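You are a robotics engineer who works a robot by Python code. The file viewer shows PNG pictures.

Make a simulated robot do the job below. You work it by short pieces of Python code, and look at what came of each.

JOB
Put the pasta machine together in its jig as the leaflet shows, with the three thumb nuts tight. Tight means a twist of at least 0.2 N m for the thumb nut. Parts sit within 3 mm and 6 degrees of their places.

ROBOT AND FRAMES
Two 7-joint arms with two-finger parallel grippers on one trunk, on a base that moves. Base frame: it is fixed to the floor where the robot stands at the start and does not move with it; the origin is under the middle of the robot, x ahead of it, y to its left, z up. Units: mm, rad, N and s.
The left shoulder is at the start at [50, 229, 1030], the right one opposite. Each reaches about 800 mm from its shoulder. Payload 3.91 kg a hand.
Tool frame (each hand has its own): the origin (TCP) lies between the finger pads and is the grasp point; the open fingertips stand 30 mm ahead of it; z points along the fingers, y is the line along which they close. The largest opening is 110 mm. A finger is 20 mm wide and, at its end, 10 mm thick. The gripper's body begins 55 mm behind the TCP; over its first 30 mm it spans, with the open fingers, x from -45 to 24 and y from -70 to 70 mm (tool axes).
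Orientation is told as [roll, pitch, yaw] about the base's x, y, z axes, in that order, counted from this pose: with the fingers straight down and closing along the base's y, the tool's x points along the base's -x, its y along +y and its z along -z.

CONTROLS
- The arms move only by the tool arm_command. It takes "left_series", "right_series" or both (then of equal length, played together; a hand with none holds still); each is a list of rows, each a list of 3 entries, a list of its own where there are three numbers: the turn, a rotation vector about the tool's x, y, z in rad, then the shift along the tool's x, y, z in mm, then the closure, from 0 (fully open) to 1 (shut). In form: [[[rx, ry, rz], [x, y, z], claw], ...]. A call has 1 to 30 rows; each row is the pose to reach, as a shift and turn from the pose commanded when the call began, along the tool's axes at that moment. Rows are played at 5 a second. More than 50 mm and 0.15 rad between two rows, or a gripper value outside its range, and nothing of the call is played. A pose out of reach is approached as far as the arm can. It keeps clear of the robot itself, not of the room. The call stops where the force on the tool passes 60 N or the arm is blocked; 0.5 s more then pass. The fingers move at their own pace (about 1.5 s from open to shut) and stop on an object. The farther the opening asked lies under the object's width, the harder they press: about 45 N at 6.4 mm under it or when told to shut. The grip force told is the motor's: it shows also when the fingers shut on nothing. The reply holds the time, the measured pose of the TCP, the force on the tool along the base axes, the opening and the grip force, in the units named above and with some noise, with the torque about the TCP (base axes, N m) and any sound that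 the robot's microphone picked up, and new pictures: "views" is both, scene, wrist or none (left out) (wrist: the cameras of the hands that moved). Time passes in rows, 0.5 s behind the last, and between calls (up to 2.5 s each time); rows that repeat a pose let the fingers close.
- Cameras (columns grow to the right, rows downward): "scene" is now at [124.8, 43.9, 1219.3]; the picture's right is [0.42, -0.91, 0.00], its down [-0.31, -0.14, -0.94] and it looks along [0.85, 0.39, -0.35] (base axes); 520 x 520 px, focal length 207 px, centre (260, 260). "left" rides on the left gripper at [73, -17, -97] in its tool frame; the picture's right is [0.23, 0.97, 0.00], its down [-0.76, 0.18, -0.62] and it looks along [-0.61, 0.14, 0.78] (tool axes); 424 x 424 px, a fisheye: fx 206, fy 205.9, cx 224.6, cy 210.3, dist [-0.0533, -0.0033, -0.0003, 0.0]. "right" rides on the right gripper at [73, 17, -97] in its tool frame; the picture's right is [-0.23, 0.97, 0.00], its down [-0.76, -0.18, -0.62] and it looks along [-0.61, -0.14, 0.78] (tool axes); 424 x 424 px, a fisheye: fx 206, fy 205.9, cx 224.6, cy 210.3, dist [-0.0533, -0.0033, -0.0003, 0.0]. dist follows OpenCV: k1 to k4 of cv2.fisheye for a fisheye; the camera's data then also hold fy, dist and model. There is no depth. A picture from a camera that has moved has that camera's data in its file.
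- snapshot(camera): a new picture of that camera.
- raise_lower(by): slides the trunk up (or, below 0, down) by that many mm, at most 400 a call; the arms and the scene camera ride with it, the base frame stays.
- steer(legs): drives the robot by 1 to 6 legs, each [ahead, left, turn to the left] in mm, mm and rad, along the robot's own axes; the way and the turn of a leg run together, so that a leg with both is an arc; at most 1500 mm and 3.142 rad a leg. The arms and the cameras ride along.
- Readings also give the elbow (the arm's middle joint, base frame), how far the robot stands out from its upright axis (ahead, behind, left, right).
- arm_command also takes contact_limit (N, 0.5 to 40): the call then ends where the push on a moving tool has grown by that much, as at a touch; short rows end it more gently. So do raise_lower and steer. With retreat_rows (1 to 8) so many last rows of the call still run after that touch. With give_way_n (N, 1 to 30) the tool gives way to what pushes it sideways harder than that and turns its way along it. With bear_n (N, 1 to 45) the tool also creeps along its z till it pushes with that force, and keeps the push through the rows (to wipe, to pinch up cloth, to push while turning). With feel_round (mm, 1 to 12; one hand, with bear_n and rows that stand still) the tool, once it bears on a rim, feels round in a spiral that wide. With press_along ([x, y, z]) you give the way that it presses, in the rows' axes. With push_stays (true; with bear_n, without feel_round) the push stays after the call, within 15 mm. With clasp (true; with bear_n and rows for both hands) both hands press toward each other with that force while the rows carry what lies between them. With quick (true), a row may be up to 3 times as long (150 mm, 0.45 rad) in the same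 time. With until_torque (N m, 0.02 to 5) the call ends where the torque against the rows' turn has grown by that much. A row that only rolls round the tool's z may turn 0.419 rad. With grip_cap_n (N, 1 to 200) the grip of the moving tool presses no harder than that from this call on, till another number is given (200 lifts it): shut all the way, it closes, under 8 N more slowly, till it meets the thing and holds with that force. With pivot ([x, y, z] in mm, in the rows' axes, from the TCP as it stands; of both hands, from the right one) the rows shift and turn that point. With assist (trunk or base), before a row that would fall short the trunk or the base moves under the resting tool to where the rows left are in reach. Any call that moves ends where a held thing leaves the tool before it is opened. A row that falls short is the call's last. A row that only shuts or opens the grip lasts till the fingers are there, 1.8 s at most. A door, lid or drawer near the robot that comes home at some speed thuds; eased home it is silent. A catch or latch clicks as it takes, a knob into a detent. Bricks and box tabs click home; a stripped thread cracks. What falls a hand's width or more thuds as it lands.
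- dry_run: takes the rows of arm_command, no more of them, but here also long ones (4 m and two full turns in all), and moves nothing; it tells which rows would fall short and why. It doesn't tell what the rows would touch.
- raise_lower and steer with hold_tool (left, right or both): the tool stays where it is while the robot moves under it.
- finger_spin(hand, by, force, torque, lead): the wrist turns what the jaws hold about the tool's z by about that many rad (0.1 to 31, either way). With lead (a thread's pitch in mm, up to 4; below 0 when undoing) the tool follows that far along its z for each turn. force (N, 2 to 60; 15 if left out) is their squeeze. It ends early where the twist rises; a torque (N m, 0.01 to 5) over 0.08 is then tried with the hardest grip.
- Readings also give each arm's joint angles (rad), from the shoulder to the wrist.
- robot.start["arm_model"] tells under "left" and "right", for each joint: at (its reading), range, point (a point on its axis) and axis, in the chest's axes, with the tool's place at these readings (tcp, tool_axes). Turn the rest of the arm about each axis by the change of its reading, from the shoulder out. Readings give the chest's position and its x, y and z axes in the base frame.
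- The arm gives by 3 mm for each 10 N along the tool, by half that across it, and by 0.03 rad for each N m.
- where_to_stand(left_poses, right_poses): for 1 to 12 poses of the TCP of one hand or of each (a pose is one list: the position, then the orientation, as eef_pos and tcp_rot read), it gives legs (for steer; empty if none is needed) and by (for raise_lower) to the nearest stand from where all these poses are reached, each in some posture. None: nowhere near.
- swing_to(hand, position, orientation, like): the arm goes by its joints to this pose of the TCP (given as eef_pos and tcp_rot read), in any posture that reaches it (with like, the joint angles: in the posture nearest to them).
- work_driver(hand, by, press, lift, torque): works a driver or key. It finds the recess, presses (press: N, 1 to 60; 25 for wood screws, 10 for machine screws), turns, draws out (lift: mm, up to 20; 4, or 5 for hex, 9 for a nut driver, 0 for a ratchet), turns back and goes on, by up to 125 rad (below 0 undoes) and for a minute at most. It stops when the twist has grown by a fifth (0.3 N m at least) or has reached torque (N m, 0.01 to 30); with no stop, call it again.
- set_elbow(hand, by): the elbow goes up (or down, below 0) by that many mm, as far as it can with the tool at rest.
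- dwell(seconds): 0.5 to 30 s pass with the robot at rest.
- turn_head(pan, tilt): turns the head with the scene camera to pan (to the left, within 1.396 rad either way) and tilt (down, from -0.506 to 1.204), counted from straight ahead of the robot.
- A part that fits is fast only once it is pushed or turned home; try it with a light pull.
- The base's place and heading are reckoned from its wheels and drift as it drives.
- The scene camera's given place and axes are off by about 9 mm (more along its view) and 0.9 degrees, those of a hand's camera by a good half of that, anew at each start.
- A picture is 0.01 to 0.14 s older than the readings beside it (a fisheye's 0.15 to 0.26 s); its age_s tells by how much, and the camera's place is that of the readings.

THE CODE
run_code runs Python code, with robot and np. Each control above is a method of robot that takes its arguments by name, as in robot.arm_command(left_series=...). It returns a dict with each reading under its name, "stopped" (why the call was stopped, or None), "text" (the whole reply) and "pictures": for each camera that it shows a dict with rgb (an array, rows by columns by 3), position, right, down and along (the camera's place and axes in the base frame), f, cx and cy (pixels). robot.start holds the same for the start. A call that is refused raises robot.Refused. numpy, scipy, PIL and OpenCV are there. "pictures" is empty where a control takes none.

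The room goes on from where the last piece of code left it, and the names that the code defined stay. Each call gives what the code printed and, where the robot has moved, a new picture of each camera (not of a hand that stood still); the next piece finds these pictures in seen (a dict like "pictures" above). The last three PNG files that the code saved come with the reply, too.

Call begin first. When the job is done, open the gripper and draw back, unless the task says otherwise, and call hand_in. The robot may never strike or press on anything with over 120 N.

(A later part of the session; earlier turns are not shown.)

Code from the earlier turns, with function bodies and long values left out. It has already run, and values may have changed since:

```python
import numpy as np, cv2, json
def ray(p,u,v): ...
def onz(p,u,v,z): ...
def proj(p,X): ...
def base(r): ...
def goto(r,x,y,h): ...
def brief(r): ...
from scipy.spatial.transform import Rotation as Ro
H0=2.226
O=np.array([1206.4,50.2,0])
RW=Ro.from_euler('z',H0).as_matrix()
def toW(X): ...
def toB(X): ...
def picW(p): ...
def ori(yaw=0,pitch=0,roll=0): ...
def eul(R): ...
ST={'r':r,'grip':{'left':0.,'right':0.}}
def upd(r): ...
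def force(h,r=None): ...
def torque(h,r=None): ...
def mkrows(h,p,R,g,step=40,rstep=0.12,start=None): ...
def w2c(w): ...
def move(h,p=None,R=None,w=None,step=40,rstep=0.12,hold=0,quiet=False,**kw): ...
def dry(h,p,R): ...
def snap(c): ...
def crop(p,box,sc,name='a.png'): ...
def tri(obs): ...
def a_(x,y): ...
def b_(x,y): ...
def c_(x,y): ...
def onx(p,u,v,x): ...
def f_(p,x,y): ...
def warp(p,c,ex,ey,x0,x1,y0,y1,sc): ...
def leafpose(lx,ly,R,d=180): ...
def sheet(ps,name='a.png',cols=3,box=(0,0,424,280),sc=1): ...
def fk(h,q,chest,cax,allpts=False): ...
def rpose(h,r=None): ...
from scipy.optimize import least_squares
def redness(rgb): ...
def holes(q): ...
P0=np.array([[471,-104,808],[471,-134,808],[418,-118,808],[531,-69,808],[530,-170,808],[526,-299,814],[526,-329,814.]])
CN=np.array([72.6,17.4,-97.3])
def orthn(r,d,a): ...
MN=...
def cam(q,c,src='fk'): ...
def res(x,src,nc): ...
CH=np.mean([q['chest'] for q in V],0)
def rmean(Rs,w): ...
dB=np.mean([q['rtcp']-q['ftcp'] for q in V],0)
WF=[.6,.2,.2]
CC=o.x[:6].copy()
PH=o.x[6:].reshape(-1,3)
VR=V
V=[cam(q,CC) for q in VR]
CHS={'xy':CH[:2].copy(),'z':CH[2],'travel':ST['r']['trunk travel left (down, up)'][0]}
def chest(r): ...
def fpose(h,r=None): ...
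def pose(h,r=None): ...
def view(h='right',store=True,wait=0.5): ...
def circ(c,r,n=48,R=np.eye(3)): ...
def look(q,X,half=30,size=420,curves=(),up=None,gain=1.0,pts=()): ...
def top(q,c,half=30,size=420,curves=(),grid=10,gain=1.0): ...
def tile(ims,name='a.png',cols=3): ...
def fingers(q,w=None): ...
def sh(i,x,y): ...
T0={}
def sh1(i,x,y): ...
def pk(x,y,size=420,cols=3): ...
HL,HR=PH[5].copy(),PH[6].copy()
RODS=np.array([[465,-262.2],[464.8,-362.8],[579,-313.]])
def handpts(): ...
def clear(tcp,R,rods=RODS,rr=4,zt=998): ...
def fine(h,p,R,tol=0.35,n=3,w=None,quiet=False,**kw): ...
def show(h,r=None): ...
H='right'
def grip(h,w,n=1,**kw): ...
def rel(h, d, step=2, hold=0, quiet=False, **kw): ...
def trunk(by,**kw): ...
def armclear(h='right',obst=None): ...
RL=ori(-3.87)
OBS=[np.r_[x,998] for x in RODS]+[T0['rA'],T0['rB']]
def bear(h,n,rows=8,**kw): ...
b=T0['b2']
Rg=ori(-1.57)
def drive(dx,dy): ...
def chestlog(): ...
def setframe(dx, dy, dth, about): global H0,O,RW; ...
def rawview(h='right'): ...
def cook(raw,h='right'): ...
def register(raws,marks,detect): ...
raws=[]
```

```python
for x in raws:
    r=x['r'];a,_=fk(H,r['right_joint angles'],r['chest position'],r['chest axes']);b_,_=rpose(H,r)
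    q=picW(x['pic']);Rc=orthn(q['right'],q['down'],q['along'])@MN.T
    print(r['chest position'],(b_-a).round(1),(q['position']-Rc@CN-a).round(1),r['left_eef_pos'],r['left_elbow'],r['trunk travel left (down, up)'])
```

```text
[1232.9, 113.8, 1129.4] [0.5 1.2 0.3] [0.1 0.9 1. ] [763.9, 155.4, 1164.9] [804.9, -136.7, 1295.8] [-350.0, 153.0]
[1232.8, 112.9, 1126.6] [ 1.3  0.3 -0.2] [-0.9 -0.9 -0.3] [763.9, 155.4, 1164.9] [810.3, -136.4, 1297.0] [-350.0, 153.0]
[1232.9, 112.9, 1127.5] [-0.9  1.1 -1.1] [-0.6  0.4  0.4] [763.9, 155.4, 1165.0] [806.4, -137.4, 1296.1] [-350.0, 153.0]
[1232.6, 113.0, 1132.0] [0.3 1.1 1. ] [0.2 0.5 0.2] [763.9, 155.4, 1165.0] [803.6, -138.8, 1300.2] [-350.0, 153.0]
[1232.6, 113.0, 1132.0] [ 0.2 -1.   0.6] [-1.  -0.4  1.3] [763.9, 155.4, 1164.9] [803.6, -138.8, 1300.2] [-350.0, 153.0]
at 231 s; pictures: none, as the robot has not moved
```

```python
Vs=V; V=VR[:19]
for kz in (0,0.5,0.75,1):
    for q in V: q['f2']=q['ftcp']+[0,0,kz*(q['chest'][2]-CH[2])]
    for q in V: q['tcp']=WF[0]*(q['f2']+dB)+WF[1]*q['rtcp']+WF[2]*(q['ctcp']+dB)
    o=least_squares(res,np.r_[np.zeros(6),P0.ravel()],args=('fk',6),loss='soft_l1',f_scale=0.5,x_scale='jac')
    print(kz,np.sqrt((o.fun**2).mean()).round(3),o.x[:6].round(4),o.x[6:9].round(1),o.x[21:24].round(1),np.std([q['rtcp'][2]-q['f2'][2] for q in V]).round(2))
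V=Vs
def chest(r):
    c=np.array(r['chest position'])
    if np.linalg.norm(c[:2]-CHS['xy'])>3.5: print('!! chest moved',c,CHS['xy']); return c
    return np.r_[CHS['xy'],c[2]]
qs=register(raws,PH[[0,1,2,3,4,6]],holes)
b=T0['b2'];Rg=ori(-1.57)
print(dry(H,[b[0],b[1],846],Rg)['text'])
move(H,[440,40,930],Rg,w=42,rstep=0.145);armclear(obst=OBS)
fine(H,[b[0],b[1],865],Rg);armclear(obst=OBS)
q=view();LK=[]
tile([look(q,[b[0],b[1],825.3],35,600,[circ([b[0],b[1],825.3],12),circ([b[0],b[1],815.8],12)]+fingers(q),gain=1.3)])
```

```text
0 0.224 [-4.8696 -5.3316  4.6415 -0.0029  0.0006 -0.0076] [ 473.7 -105.1  804.3] [ 525.1 -297.6  813.1] 0.88
0.5 0.213 [-4.6314 -5.3236  4.27   -0.0029 -0.0001 -0.0076] [ 473.7 -105.2  804.3] [ 525.1 -297.6  813.6] 0.63
0.75 0.212 [-4.5098 -5.3139  4.0841 -0.0029 -0.0005 -0.0076] [ 473.7 -105.2  804.3] [ 525.1 -297.6  813.9] 0.58
1 0.213 [-4.386  -5.3004  3.897  -0.0029 -0.0009 -0.0075] [ 473.7 -105.2  804.4] [ 525.1 -297.7  814.2] 0.6
reg [-0.04  0.12  0.31] 14 0.3
every row is in reach
right p [439.3  42.4 930.5] rpy [ 0.     0.002 -1.576] F [ 0.9 -0.2  0.2] T [-0.04 -0.01 -0.01] w 44.2 gf 0.1 stop None t 233.6
elbow [ 390. -254. 1131.] wrist [ 438.   42. 1121.] dist [153, 187, 238, 263, 284]
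right p [435.1  68.1 864.8] rpy [ 0.005 -0.003 -1.571] F [ 0.7 -0.6  0.2] T [0.01 0.04 0.02] w 42.1 gf 0.0 stop None t 236.2
elbow [ 384. -225. 1097.] wrist [ 434.   69. 1055.] dist [133, 188, 236, 276, 298]
at 237 s; pictures: scene, right, a.png
```

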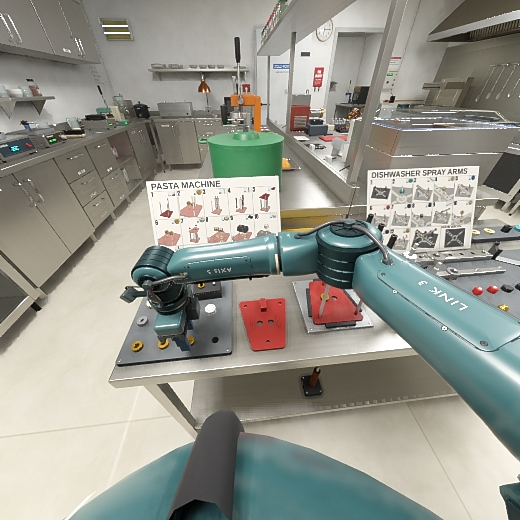

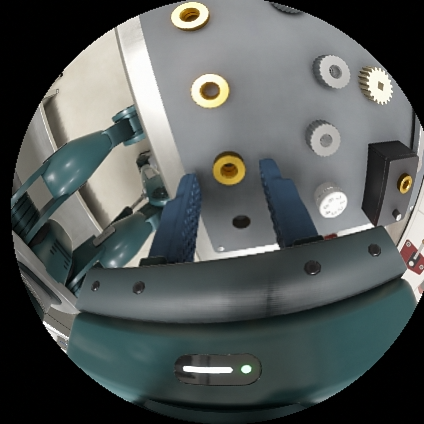

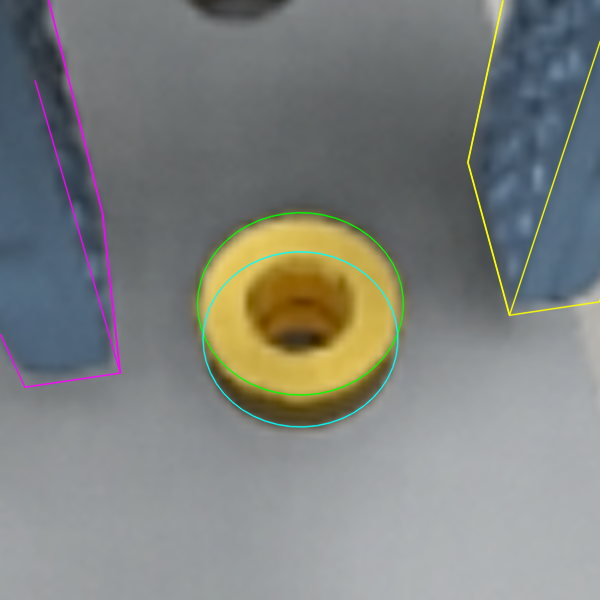

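```python
def pickbush(b,Rg):
    fine(H,[b[0],b[1],851],Rg,quiet=True)
    r=fine(H,[b[0],b[1],847],Rg,step=1,contact_limit=3,n=1)
    grip(H,0,3,grip_cap_n=30)
    rel(H,[0,0,16],step=2,contact_limit=8)
    rel(H,[0,0,30],step=10)
    q=view();c=q['tcp']+q['R']@[0,0,21.4]
    return look(q,c,35,600,[circ(c,12,R=q['R']),circ(c+q['R']@[0,0,9.5],12,R=q['R'])],gain=1.3)
LK=[]
im=pickbush(b,Rg)
move(H,[450,-20,1065],ori(-1.57),quiet=True)
RR=ori(-2.12)
move(H,[500,-220,1065],RR,quiet=True)
fine(H,[HR[0],HR[1],1050],RR);armclear(obst=OBS);print(dry(H,[HR[0],HR[1],848],RR)['text'])
q=view()
tile([im,look(q,np.r_[HR[:2],818],100,600,[circ(np.r_[HL[:2],827.7],12),circ(np.r_[HR[:2],818],8.3)]+[np.array([np.r_[x,816],np.r_[x,998]]) for x in RODS])])
```

```text
right p [436.2  67.6 847. ] rpy [-0.002 -0.002 -1.571] F [-0.5 -0.1 -0.1] T [ 0.02 -0.03  0.  ] w 42.1 gf 0.0 stop None t 240.6
right p [436.1  67.6 847. ] rpy [-0.002 -0.002 -1.565] F [-0.3 -0.   0.5] T [0.01 0.03 0.01] w 22.0 gf 26.3 stop None t 242.2
right p [437.2  68.2 863.3] rpy [-0.002 -0.    -1.565] F [-0.2  0.8  0.1] T [-0.01 -0.    0.03] w 22.0 gf 26.3 stop None t 244.4
right p [435.4  68.1 893. ] rpy [-0.004 -0.    -1.565] F [ 0.3  0.1 -0.1] T [-0.02 -0.04  0.  ] w 22.0 gf 25.7 stop None t 245.4
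right p [ 525.3 -327.3 1049.4] rpy [-0.001  0.002 -2.121] F [-0.5  0.2  0.1] T [ 0.   -0.01  0.03] w 22.0 gf 26.1 stop None t 252.3
elbow [ 295. -509. 1168.] wrist [ 524. -328. 1240.] dist [250, 219, 248, 206, 231]
every row is in reach
at 253 s; pictures: scene, right, a.png
```

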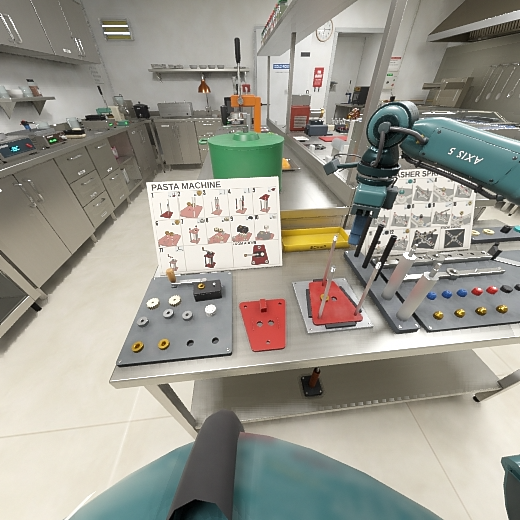

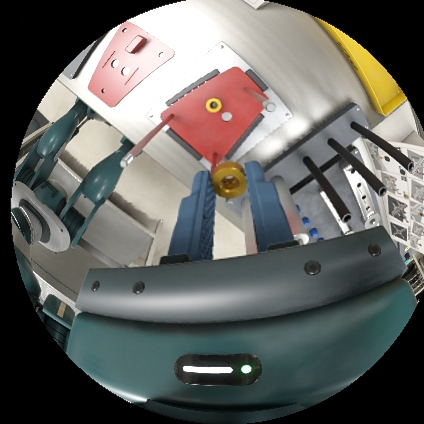

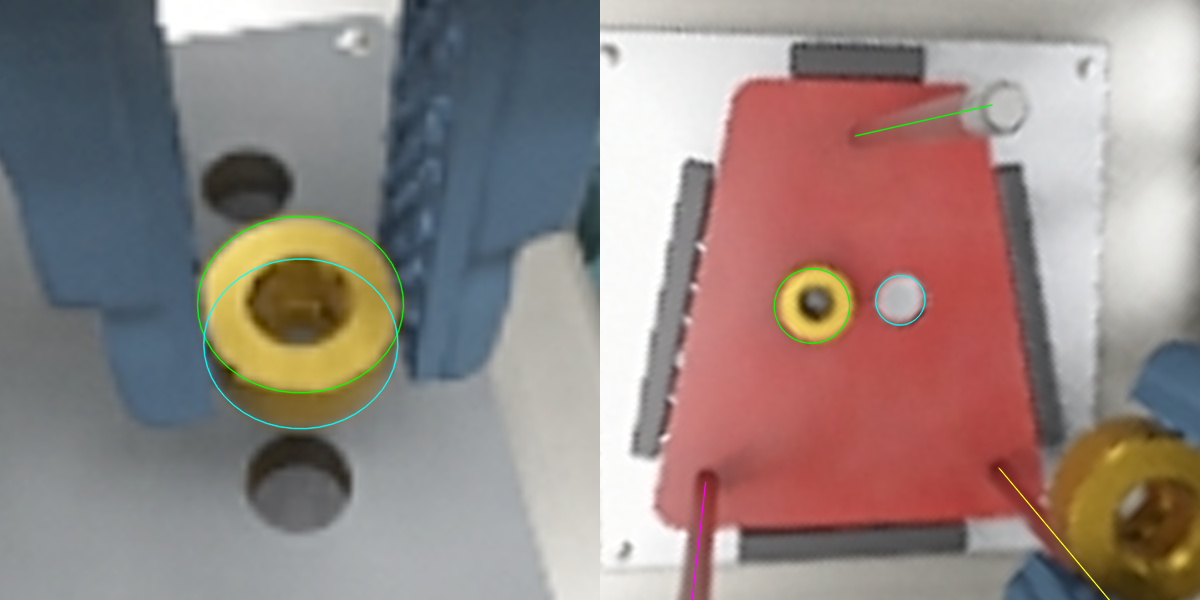

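```python
upd(robot.set_elbow(hand=H,by=120));show(H);armclear(obst=OBS)
tg=np.array([524.9,-328.0])
for z in (1000,960,910,872):
    r=move(H,[*tg,z],RR,step=5,contact_limit=4);armclear(obst=OBS)
    if r['stopped']:break
q=view();LK=[]
tile([look(q,np.r_[HR[:2],818],35,600,[circ(np.r_[HL[:2],827.7],12),circ(np.r_[HR[:2],818],8.3)])])
```

```text
right p [ 525.2 -327.2 1050.5] rpy [-0.    0.   -2.12] F [-0.1  0.5 -0.2] T [ 0.    0.   -0.01] w 22.0 gf 26.6 stop None t 254.4
elbow [ 268. -476. 1290.] wrist [ 525. -327. 1241.] dist [259, 251, 250, 275, 277]
right p [ 524.9 -328.8  999.3] rpy [-0.002 -0.    -2.12 ] F [ 0.3 -1.1 -1. ] T [0.02 0.01 0.01] w 22.0 gf 26.4 stop None t 257.2
elbow [ 280. -497. 1242.] wrist [ 524. -329. 1190.] dist [212, 201, 200, 225, 231]
right p [ 526.1 -328.1  960.4] rpy [-0.002  0.001 -2.12 ] F [-0.3 -0.2 -0.6] T [0.01 0.01 0.01] w 22.0 gf 26.4 stop None t 259.3
elbow [ 289. -499. 1222.] wrist [ 526. -328. 1151.] dist [177, 165, 163, 196, 201]
right p [ 524.2 -328.2  911. ] rpy [-0.001  0.    -2.122] F [ 0.3 -0.4  0.4] T [-0.02  0.01  0.02] w 22.0 gf 26.2 stop None t 262.1
elbow [ 297. -499. 1201.] wrist [ 524. -328. 1101.] dist [136, 120, 118, 162, 168]
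right p [ 525.  -326.9  871.9] rpy [-0.002  0.001 -2.121] F [ 0.3  0.2 -0.4] T [-0.01 -0.    0.  ] w 22.0 gf 27.0 stop None t 264.1
elbow [ 305. -498. 1176.] wrist [ 525. -327. 1063.] dist [109, 86, 86, 135, 145]
at 265 s; pictures: scene, right, a.png
```

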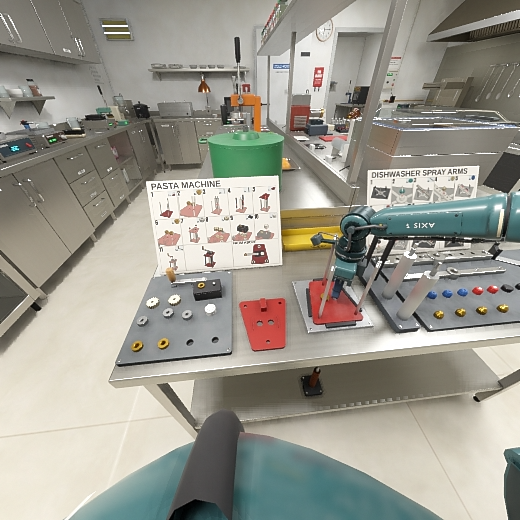

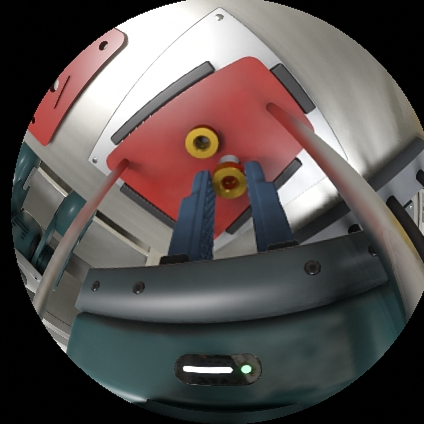

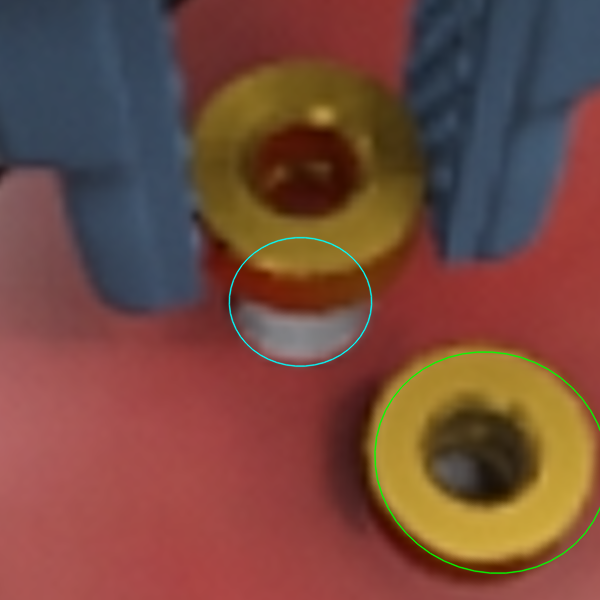

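```python
tg=np.array([525.2,-328.0])
fine(H,[*tg,859],RR,step=4,contact_limit=4)
r=rel(H,[0,0,-14],step=0.7,contact_limit=4)
bear(H,8,5)
```

```text
right p [ 525.5 -327.7  860. ] rpy [-0.002  0.    -2.118] F [-0.7  0.3 -0.4] T [-0.01  0.02  0.01] w 22.0 gf 26.6 stop None t 267.8
right p [ 524.7 -327.8  856. ] rpy [-0.003 -0.001 -2.12 ] F [-0.7 -1.5 -0.4] T [-0.01 -0.02  0.03] w 22.0 gf 26.3 stop stopped in row 9 (right hand): the force on the tool changed by as much as was asked; the commanded pose now lies on the row's line, as far along as the tool got t 270.2
    ["stopped in row 9 (right hand): the force on the tool changed by as much as was asked; the commanded pose now lies on the row's line, as far along as the tool got"]
right p [ 526.4 -328.   849.3] rpy [ 0.    -0.001 -2.12 ] F [-2.6 -2.2 11.1] T [-0.1   0.09  0.  ] w 22.0 gf 26.0 stop None t 271.4
at 271 s; pictures: scene, right
```

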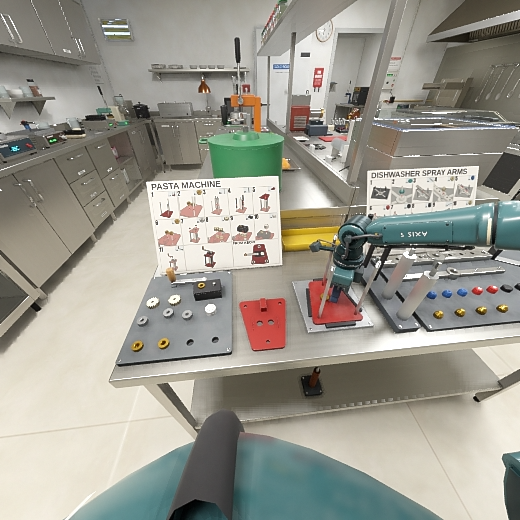

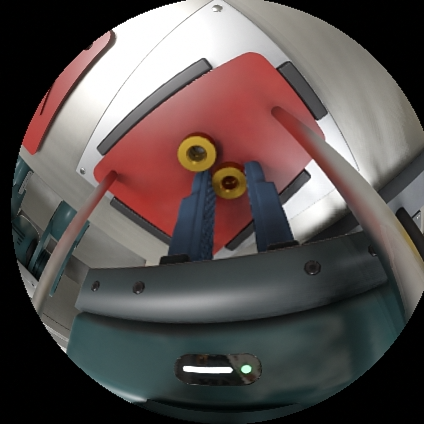

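```python
rel(H,[0,0,2.5],step=1.3)
grip(H,31,2)
move(H,[525.3,-328,885],RR,step=6)
q=view();LK=[];im0=look(q,np.r_[525,-313,825],35,420,[circ(np.r_[525.3,-298,827.7],12),circ(np.r_[525.3,-328,827.7],12)])
move(H,[525.3,-328,1060],RR,step=12)
CAMT=CN+CC[:3]
def over(X,R,z):  # TCP that puts the camera straight above X
    o=R@CAMT;return np.array([X[0]-o[0],X[1]-o[1],z])
B0=[]
for X,R_ in [(T0['rA'],ori(-3.14)),(T0['rB'],ori(-1.57)),(T0['rA'],ori(-1.57))]:
    move(H,over(X,R_,1048),R_,w=80,rstep=0.145,quiet=True);B0.append(view());armclear(obst=OBS)
tile([im0]+[top(q,np.r_[X[:2],1002],15,420,grid=5) for q,X in zip(B0,[T0['rA'],T0['rB'],T0['rA']])],cols=2)
```

```text
right p [ 525.8 -328.1  848.9] rpy [-0.001 -0.001 -2.12 ] F [-1.7 -1.6  7.1] T [-0.08  0.03 -0.02] w 22.0 gf 26.5 stop None t 271.9
right p [ 526.  -328.9  848.9] rpy [-0.003 -0.001 -2.12 ] F [-0.1 -0.6  0.2] T [-0.02 -0.01  0.01] w 31.2 gf 0.1 stop None t 273.7
right p [ 525.3 -328.3  883.8] rpy [ 0.007  0.004 -2.12 ] F [0.5 0.9 0.2] T [ 0.   -0.01 -0.06] w 31.2 gf 0.1 stop None t 275.4
right p [ 526.  -327.8 1062.1] rpy [ 0.001  0.002 -2.119] F [-1.  -0.8 -0.1] T [-0.01 -0.   -0.02] w 31.2 gf 0.2 stop None t 279.4
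elbow [ 115. -594. 1155.] wrist [ 374. -465. 1236.] dist [326, 275, 349, 245, 269]
elbow [ 198. -564. 1203.] wrist [ 496. -546. 1239.] dist [371, 300, 345, 241, 244]
elbow [ 140. -589. 1170.] wrist [ 429. -545. 1238.] dist [373, 303, 366, 245, 256]
at 286 s; pictures: scene, right, a.png
```

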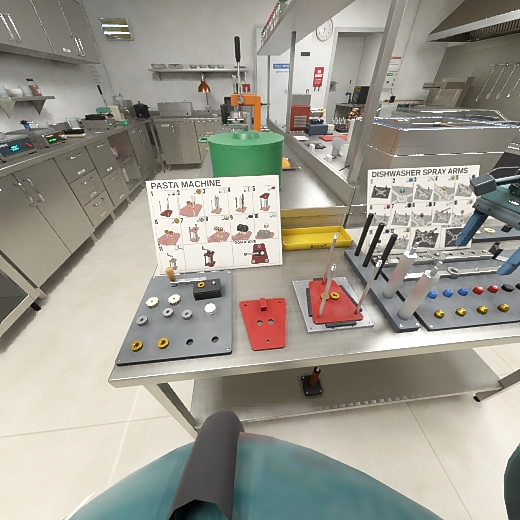

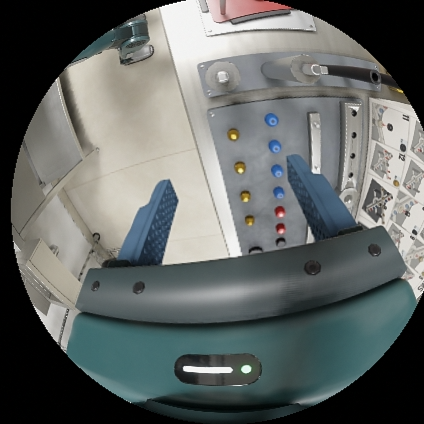

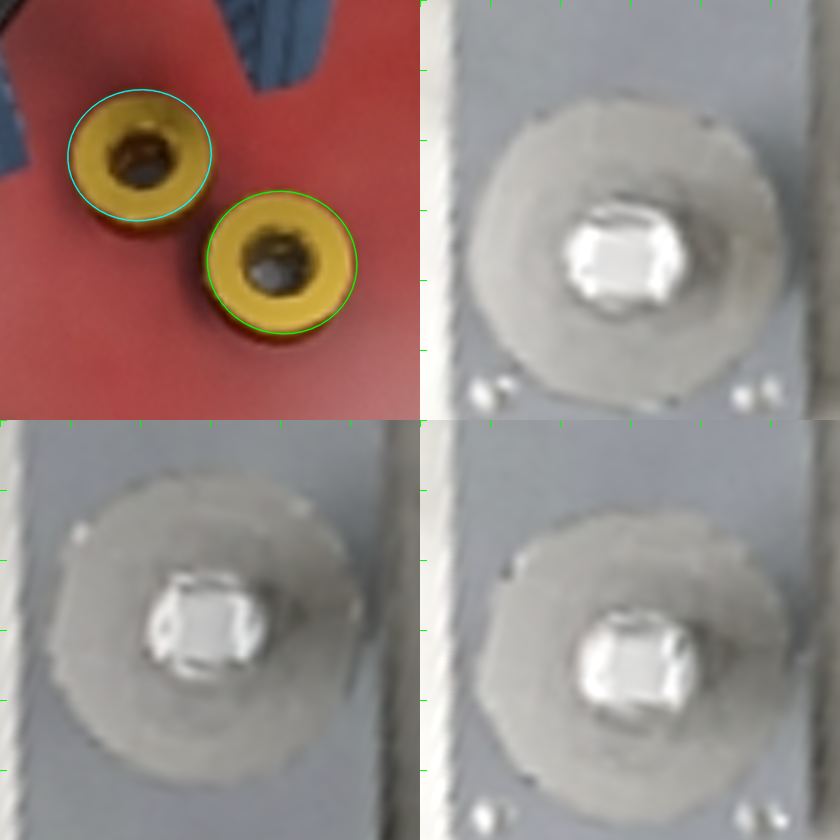

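```python
BL=np.array([525.3,-298.0]);BR=np.array([525.3,-328.0])
rA=np.array([439.9,-477.4]);rB=np.array([510.2,-478.4])
Rg=ori(-1.571)
def cyl(c,r,z0,z1): return [circ([c[0],c[1],z1],r),circ([c[0],c[1],z0],r)]
fine(H,[*rA,1045],Rg,w=50,quiet=True)
upd(robot.set_elbow(hand=H,by=80));armclear(obst=OBS)
fine(H,[*rA,1010],Rg,step=8,contact_limit=4)
q=view();LK=[]
tile([look(q,[*rA,975],45,600,cyl(rA,14,820,971)+cyl(rA,5,971,1002)),look(q,[*rA,830],35,600,cyl(rA,14,820,971))])
```

```text
elbow [ 155. -572. 1228.] wrist [ 440. -477. 1237.] dist [322, 266, 321, 236, 243]
right p [ 439.5 -477.8 1009.2] rpy [ 0.006  0.001 -1.57 ] F [ 0.2 -0.4  0.8] T [0.04 0.03 0.  ] w 50.6 gf 0.0 stop None t 294.0
at 295 s; pictures: scene, right, a.png
```

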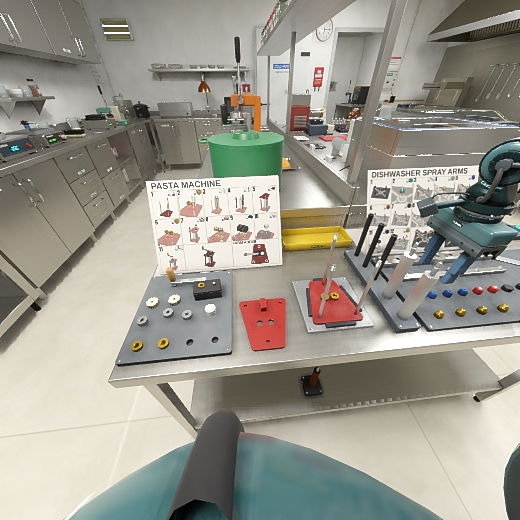

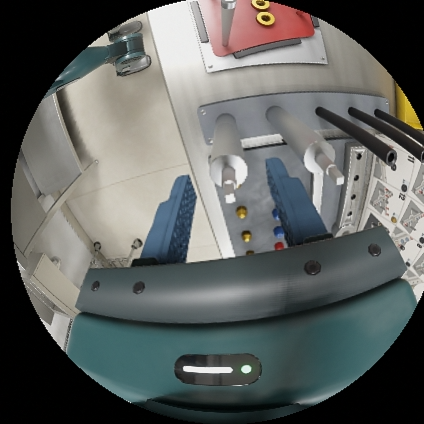

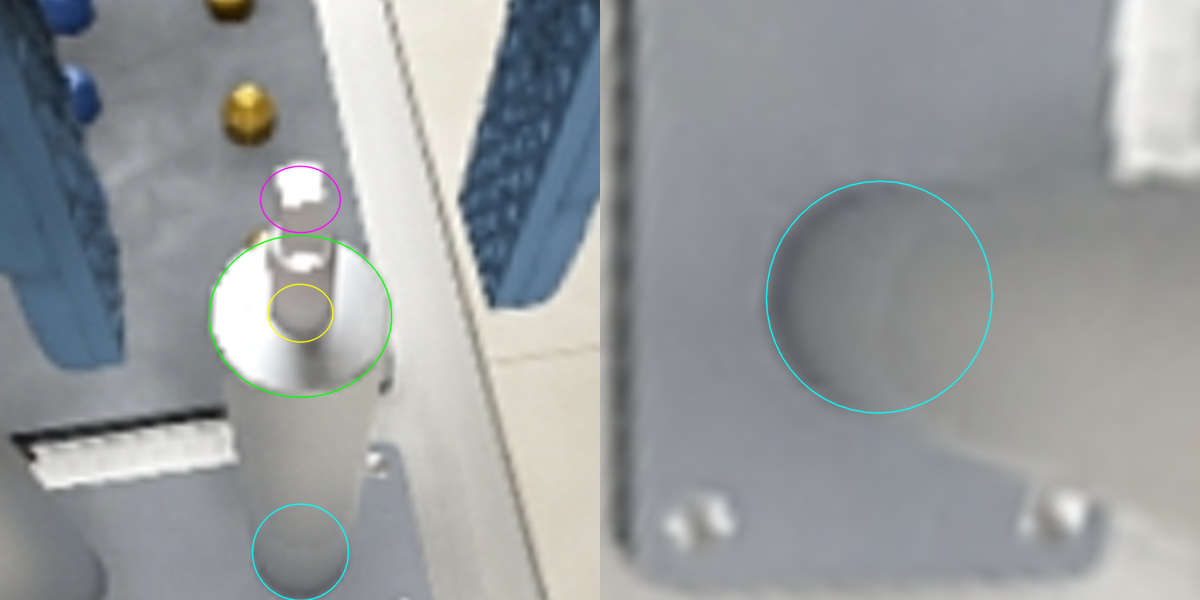

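```python
fine(H,[*rA,962],Rg,step=6,contact_limit=4,tol=0.3)
grip(H,0,3,grip_cap_n=45)
gA=pose(H);qa=view()
rel(H,[0,0,30],step=2,contact_limit=16)
rel(H,[0,0,50],step=12)
q=view();LK=[]
def inhand(q,g,Xs): # points given in W at grasp time -> now
    return [ (np.asarray(X)-g[0])@g[1]@q['R'].T+q['tcp'] for X in Xs]
cv=inhand(q,gA,cyl(rA,14,820,971))
tile([look(q,cv[1].mean(0),35,600,cv),look(q,cv[0].mean(0),35,600,cv)])
S=snap('scene');crop(S,(340,170,500,350),5,'b.png')
```

```text
right p [ 440.1 -477.4  962.4] rpy [ 0.008  0.001 -1.58 ] F [ 0.5 -0.8 -0.7] T [-0.01 -0.02 -0.01] w 50.6 gf 0.2 stop None t 298.6
right p [ 440.2 -477.5  962.6] rpy [ 0.006 -0.    -1.581] F [-0.6 -0.7  0. ] T [0.04 0.08 0.  ] w 27.5 gf 44.5 stop None t 299.8
right p [ 440.6 -478.2  993.7] rpy [ 0.009  0.001 -1.579] F [-1.  -0.9 -3. ] T [0.02 0.02 0.  ] w 27.5 gf 45.2 stop None t 303.9
right p [ 440.  -477.3 1043.1] rpy [ 0.008  0.001 -1.579] F [ 0.7 -0.2 -3.9] T [ 0.    0.   -0.02] w 27.5 gf 45.4 stop None t 305.3
at 306 s; pictures: scene, right, a.png, b.png
```

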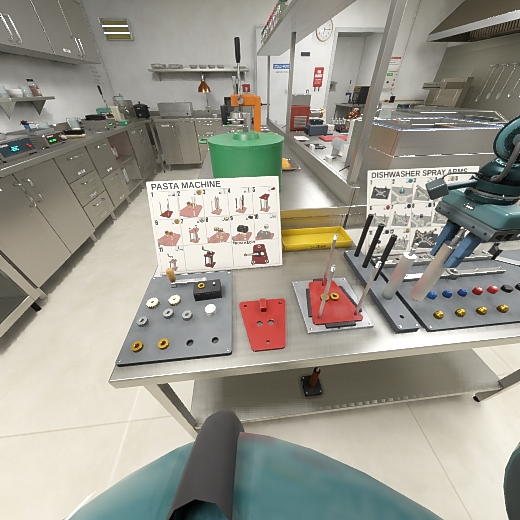

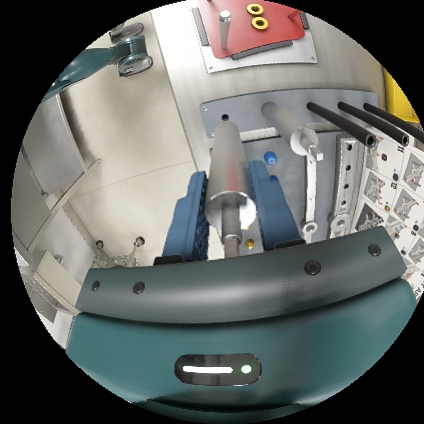

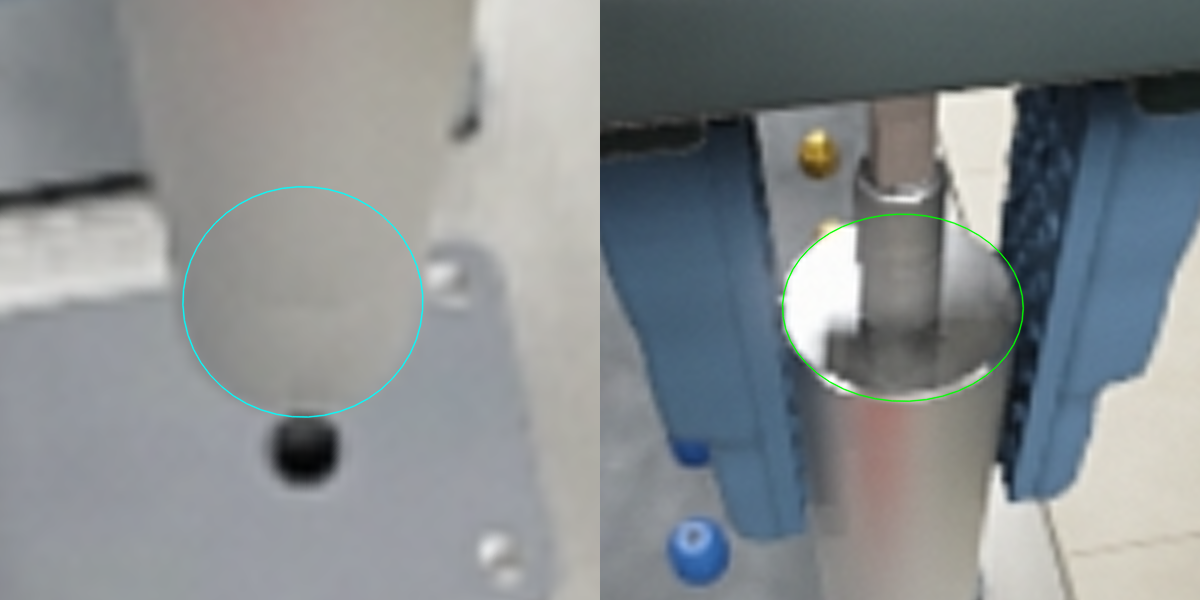

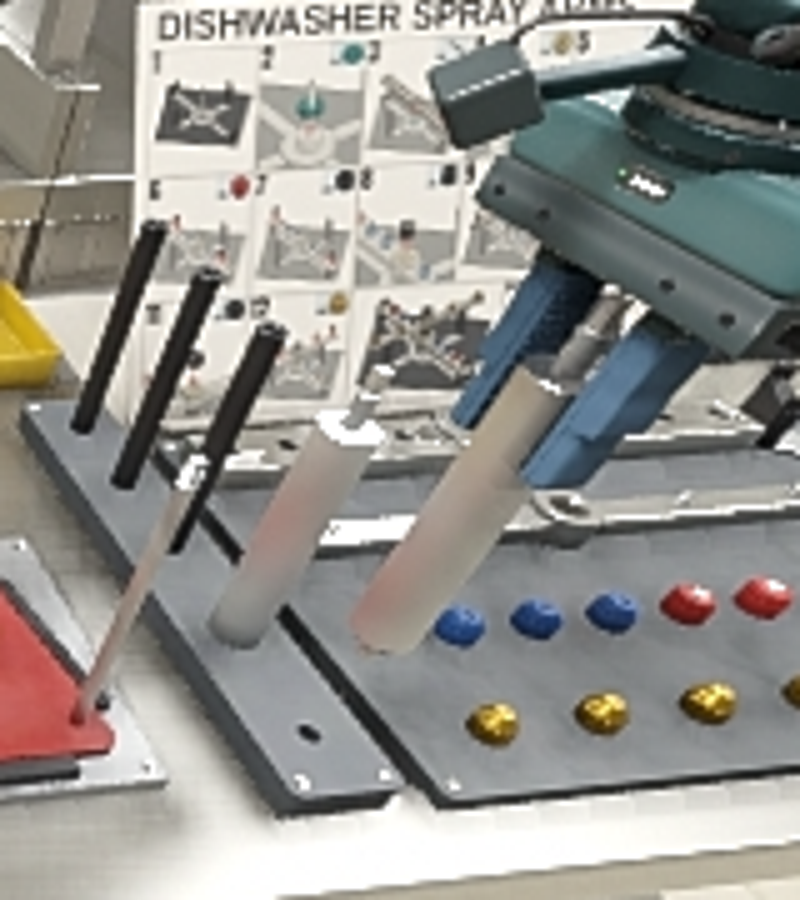

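```python
def Rz(a): return Ro.from_euler('z',a).as_matrix()
def tip(h,bt): p_,R_=pose(h); return p_+R_@bt
def totip(h,bt,X,R,n=2,tol=0.35,quiet=False,**kw):
    X=np.asarray(X,float)
    r=move(h,X-R@bt,R,quiet=True,**kw)
    for i in range(n):
        if r['stopped']:break
        e=X-tip(h,bt);p_,R_=pose(h)
        ang=Ro.from_matrix(R_@R.T).magnitude()
        if np.linalg.norm(e[:2])<tol and abs(e[2])<1 and ang<0.006:break
        k={k:v for k,v in kw.items() if k=='contact_limit'}
        r=move(h,X-R@bt,R,quiet=True,hold=1,**k) if ang>0.006 else rel(h,e,quiet=True,hold=1,**k)
    if not quiet: show(h);print('   tip',tip(h,bt).round(2))
    return r
bt=gA[1].T@(np.r_[rA,820]-gA[0]);Rt=gA[1];print(bt)
move(H,[440,-477,1190],Rt,step=25,quiet=True)
move(H,np.r_[BR,1045]-Rt@bt,Rt,step=25)
totip(H,bt,np.r_[BR,900],Rt,step=8,contact_limit=5);armclear(obst=OBS)
totip(H,bt,np.r_[BR,852],Rt,step=5,contact_limit=4)
q=view();LK=[]
cv=inhand(q,gA,cyl(rA,14,820,971))
tile([look(q,np.r_[BR,828],35,600,[circ(np.r_[BR,827.7],12),cv[1],circ(np.r_[BL,827.7],12)])])
S=snap('scene');crop(S,(290,220,400,340),7,'b.png')
```

```text
[  0.10563024  -1.11483716 142.57405401]
right p [ 527.1 -330.5 1189.3] rpy [ 0.002  0.002 -1.581] F [ 0.7 -0.1 -3.9] T [-0.05  0.01  0.  ] w 27.5 gf 44.4 stop None t 309.3
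right p [ 525.7 -328.5 1043.1] rpy [ 0.002  0.002 -1.58 ] F [-0.2 -0.7 -3.6] T [0.01 0.   0.01] w 27.5 gf 44.9 stop None t 317.1
   tip [ 524.89 -328.13  900.54]
elbow [ 277. -498. 1245.] wrist [ 525. -329. 1234.] dist [252, 238, 242, 250, 260]
right p [ 525.6 -327.9  993.3] rpy [ 0.004 -0.004 -1.582] F [ 0.2  0.6 -3.2] T [ 0.   -0.03 -0.01] w 27.5 gf 45.2 stop None t 320.9
   tip [ 525.04 -328.29  850.74]
at 321 s; pictures: scene, right, a.png, b.png
```

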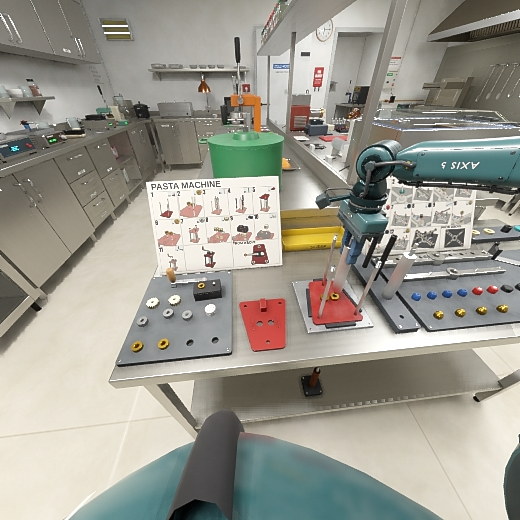

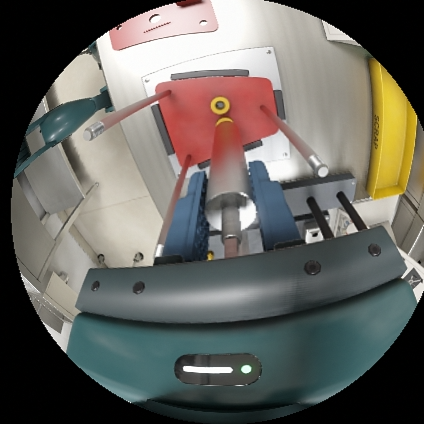

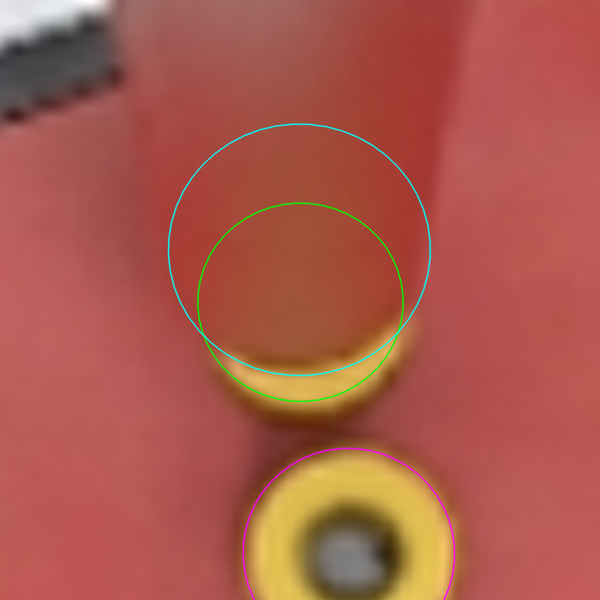

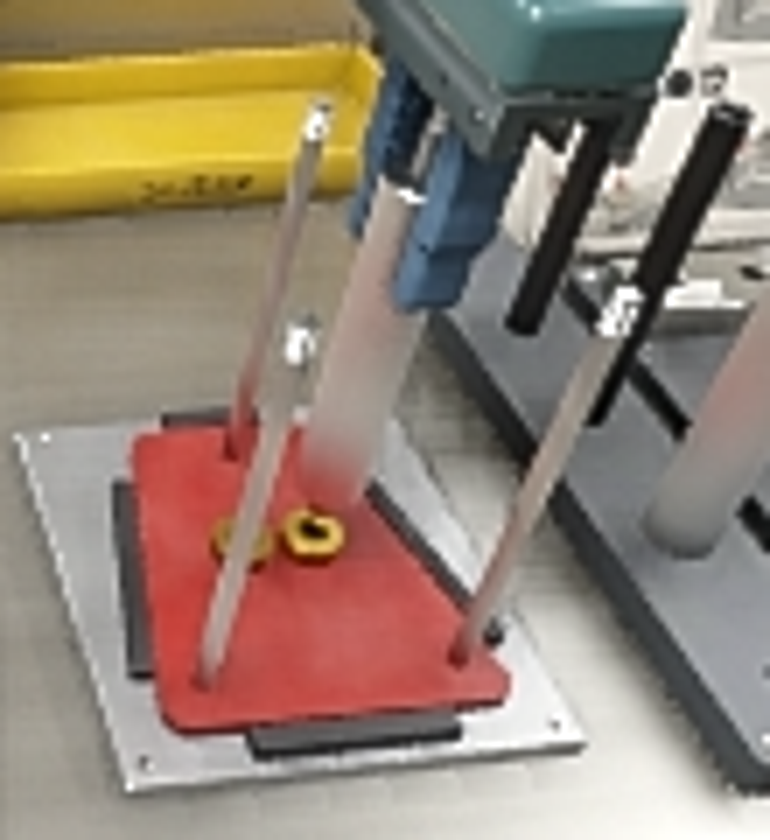

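```python
bt=bt+Rt.T@np.array([0.8,-0.5,0])
totip(H,bt,np.r_[BR,847],Rt,step=3,contact_limit=4)
r=rel(H,[0,0,-22],step=0.8,contact_limit=4);print(tip(H,bt))
```

```text
right p [ 525.5 -327.1  989.4] rpy [ 0.006 -0.004 -1.58 ] F [-0.4  0.1 -2.4] T [-0.   -0.02  0.01] w 27.5 gf 44.5 stop None t 323.8
   tip [ 526.1  -328.12  846.84]
right p [ 525.3 -327.4  968.5] rpy [ 0.006 -0.004 -1.579] F [-0.6  0.1 -2.4] T [0.01 0.07 0.03] w 27.5 gf 45.0 stop None t 329.6
[ 525.8528516  -328.42321574  825.91329779]
at 330 s; pictures: scene, right
```

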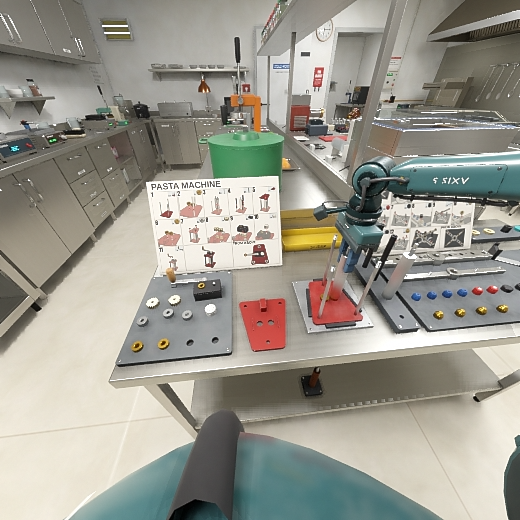

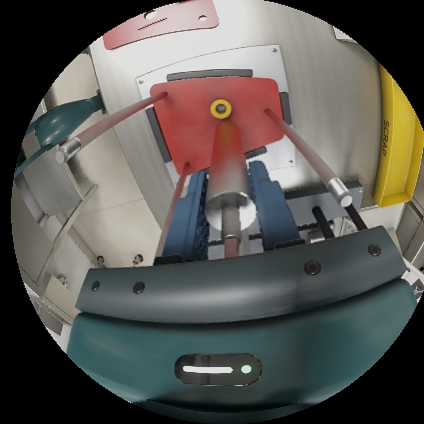

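```python
r=rel(H,[0,0,-8],step=0.6,contact_limit=6);print(tip(H,bt))
q=view();LK=[]
tile([look(q,np.r_[BR,828],35,600,[circ(np.r_[BR,827.7],14),circ(np.r_[BL,827.7],12)])])
S=snap('scene');crop(S,(290,220,400,340),7,'b.png')
```

```text
right p [ 524.8 -327.8  967.5] rpy [ 0.005 -0.005 -1.581] F [ 0.5  0.3 -1.8] T [-0.02  0.    0.01] w 27.5 gf 44.5 stop stopped in row 5 (right hand): the force on the tool changed by as much as was asked; the commanded pose now lies on the row's line, as far along as the tool got t 331.1
    ["stopped in row 5 (right hand): the force on the tool changed by as much as was asked; the commanded pose now lies on the row's line, as far along as the tool got"]
[ 525.14065215 -328.91374361  824.96117743]
at 332 s; pictures: scene, a.png, b.png
```

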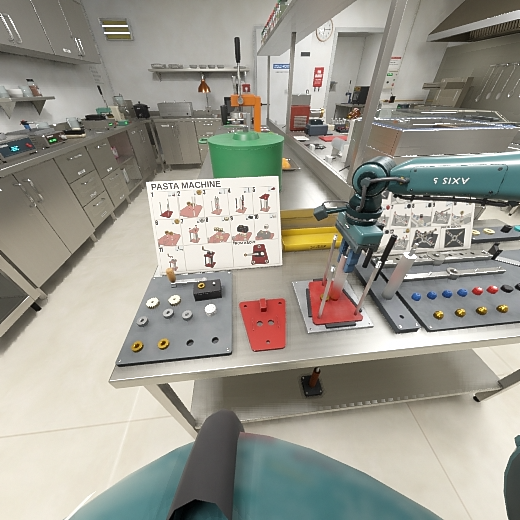

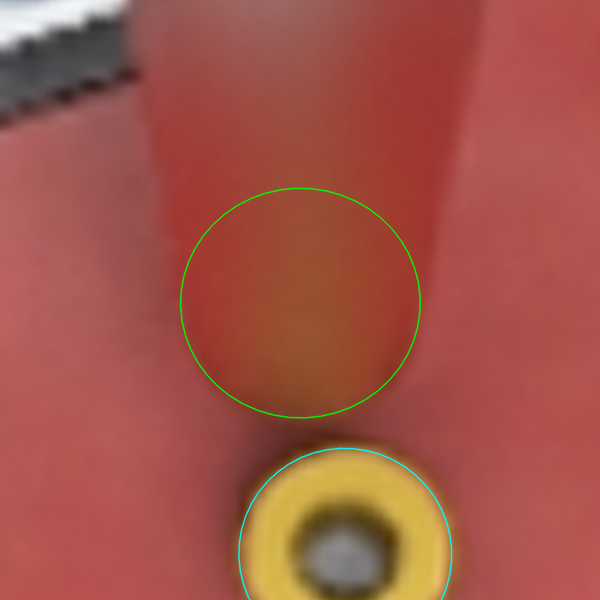

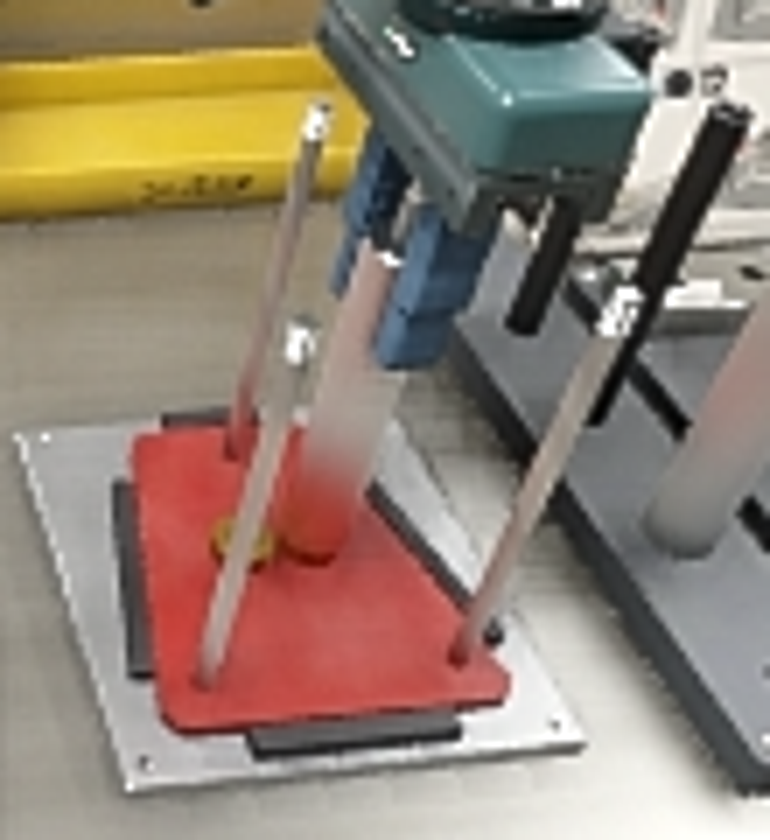

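```python
grip(H,44,3)
rel(H,[0,0,85],step=10)
q=view();LK=[];im0=look(q,np.r_[BR,985],40,600,cyl(BR,14,828,976)+cyl(BR,5,976,1009))
move(H,[*BR,1075],Rg,quiet=True)
move(H,[*rB,1075],Rg,w=48,quiet=True)
fine(H,[*rB,1010],Rg,step=8,contact_limit=4);armclear(obst=OBS)
q=view()
tile([im0,look(q,[*rB,975],45,600,cyl(rB,14,823,971)+cyl(rB,5,971,1004))])
```

```text
right p [ 525.2 -327.6  968.2] rpy [ 0.006 -0.003 -1.582] F [-0.1 -0.2  0. ] T [ 0.01  0.02 -0.01] w 44.6 gf 0.0 stop None t 332.8
right p [ 524.3 -327.9 1054.1] rpy [ 0.005 -0.003 -1.579] F [-0.2 -0.3  0.3] T [ 0.01  0.01 -0.03] w 44.6 gf 0.1 stop None t 335.0
right p [ 509.9 -479.4 1010.7] rpy [ 0.003  0.004 -1.572] F [ 0.8 -0.3 -0.1] T [ 0.03  0.03 -0.02] w 47.6 gf 0.0 stop None t 342.1
elbow [ 218. -556. 1203.] wrist [ 508. -480. 1201.] dist [301, 238, 272, 202, 197]
at 343 s; pictures: scene, right, a.png
```

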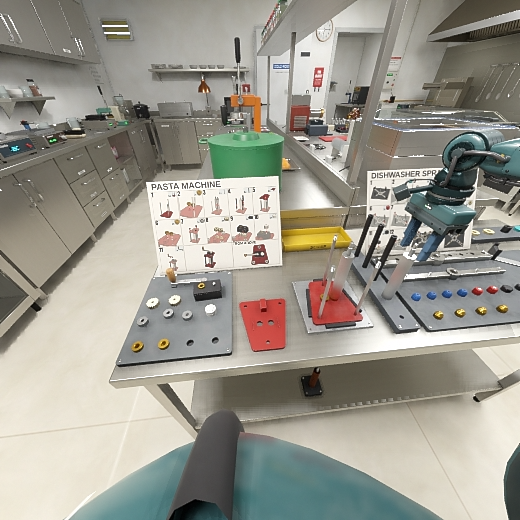

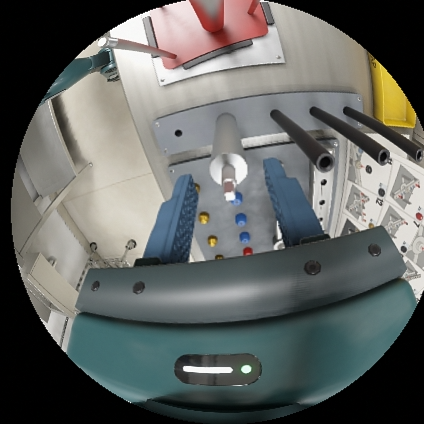

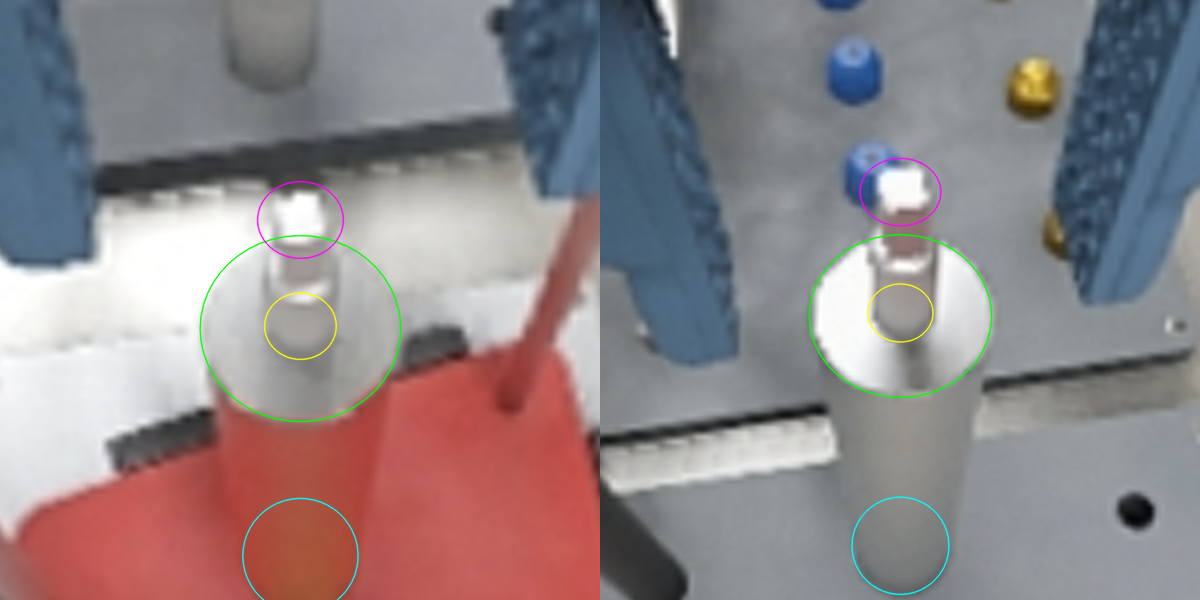

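```python
rB=np.array([510.0,-478.6])
fine(H,[*rB,962],Rg,step=6,contact_limit=4,tol=0.3)
grip(H,0,3,grip_cap_n=45)
gB=pose(H)
rel(H,[0,0,26],step=2,contact_limit=16)
rel(H,[0,0,50],step=12)
bt=gB[1].T@(np.r_[rB,822.7]-gB[0]);Rt=gB[1];print(bt)
move(H,[510,-478,1200],Rt,step=25,quiet=True)
move(H,np.r_[BL+[0,10],1060]-Rt@bt,Rt,step=25)
totip(H,bt,np.r_[BL+[0,10],900],Rt,step=7,contact_limit=4,n=0);armclear(obst=OBS)
totip(H,bt,np.r_[BL+[0,4],852],Rt,step=5,contact_limit=4)
q=view();LK=[]
cv=inhand(q,gB,cyl(rB,14,822.7,971))
tile([look(q,np.r_[BL,828],35,600,[circ(np.r_[BL,827.7],12),cv[1]]),look(q,np.r_[BL,828],35,600,gain=1.3),look(q,cv[0].mean(0),45,600,cv+cyl(BR,14,828,976))],cols=2)
S=snap('scene');crop(S,(290,220,400,340),7,'b.png')
```

```text
right p [ 509.7 -478.4  961.6] rpy [ 0.003 -0.006 -1.57 ] F [ 0.1 -0.1 -0.2] T [-0.02 -0.01  0.03] w 47.6 gf 0.1 stop None t 346.9
right p [ 509.7 -478.4  961.6] rpy [ 0.003 -0.006 -1.57 ] F [-0.6  0.3 -0.5] T [-0.01 -0.02  0.02] w 27.7 gf 44.4 stop None t 348.1
right p [ 509.9 -479.4  987.5] rpy [ 0.001 -0.006 -1.571] F [ 0.3 -0.1 -3.8] T [-0.02  0.04 -0.03] w 27.7 gf 45.2 stop None t 351.4
right p [ 509.8 -478.8 1038.3] rpy [ 0.002 -0.005 -1.571] F [ 0.2  0.4 -3.7] T [ 0.01  0.02 -0.02] w 27.7 gf 44.8 stop None t 352.8
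[  0.56961372  -0.1173946  138.92692257]
right p [ 515.5 -393.6 1201.6] rpy [ 0.004 -0.004 -1.572] F [ 0.1 -1.  -0.3] T [0.04 0.01 0.  ] w 0.0 gf 34.5 stop stopped in row 5 (right hand): the held thing left the tool; the commanded pose is now the measured one t 355.9
    ['heard: thud', 'stopped in row 5 (right hand): the held thing left the tool; the commanded pose is now the measured one']
right p [ 525.1 -289.7 1038.9] rpy [ 0.001 -0.005 -1.572] F [-0.4 -0.2  0.4] T [ 0.   -0.01  0.01] w 0.0 gf 34.9 stop None t 364.5
   tip [ 525.11 -289.83  900.01]
elbow [ 295. -482. 1246.] wrist [ 524. -289. 1230.] dist [240, 237, 240, 256, 270]
right p [ 525.  -294.   990.4] rpy [ 0.001 -0.006 -1.572] F [ 0.3 -0.3  0.3] T [ 0.03 -0.02 -0.01] w 0.0 gf 35.1 stop None t 368.0
   tip [ 525.04 -294.23  851.49]
at 369 s; pictures: scene, right, a.png, b.png
```

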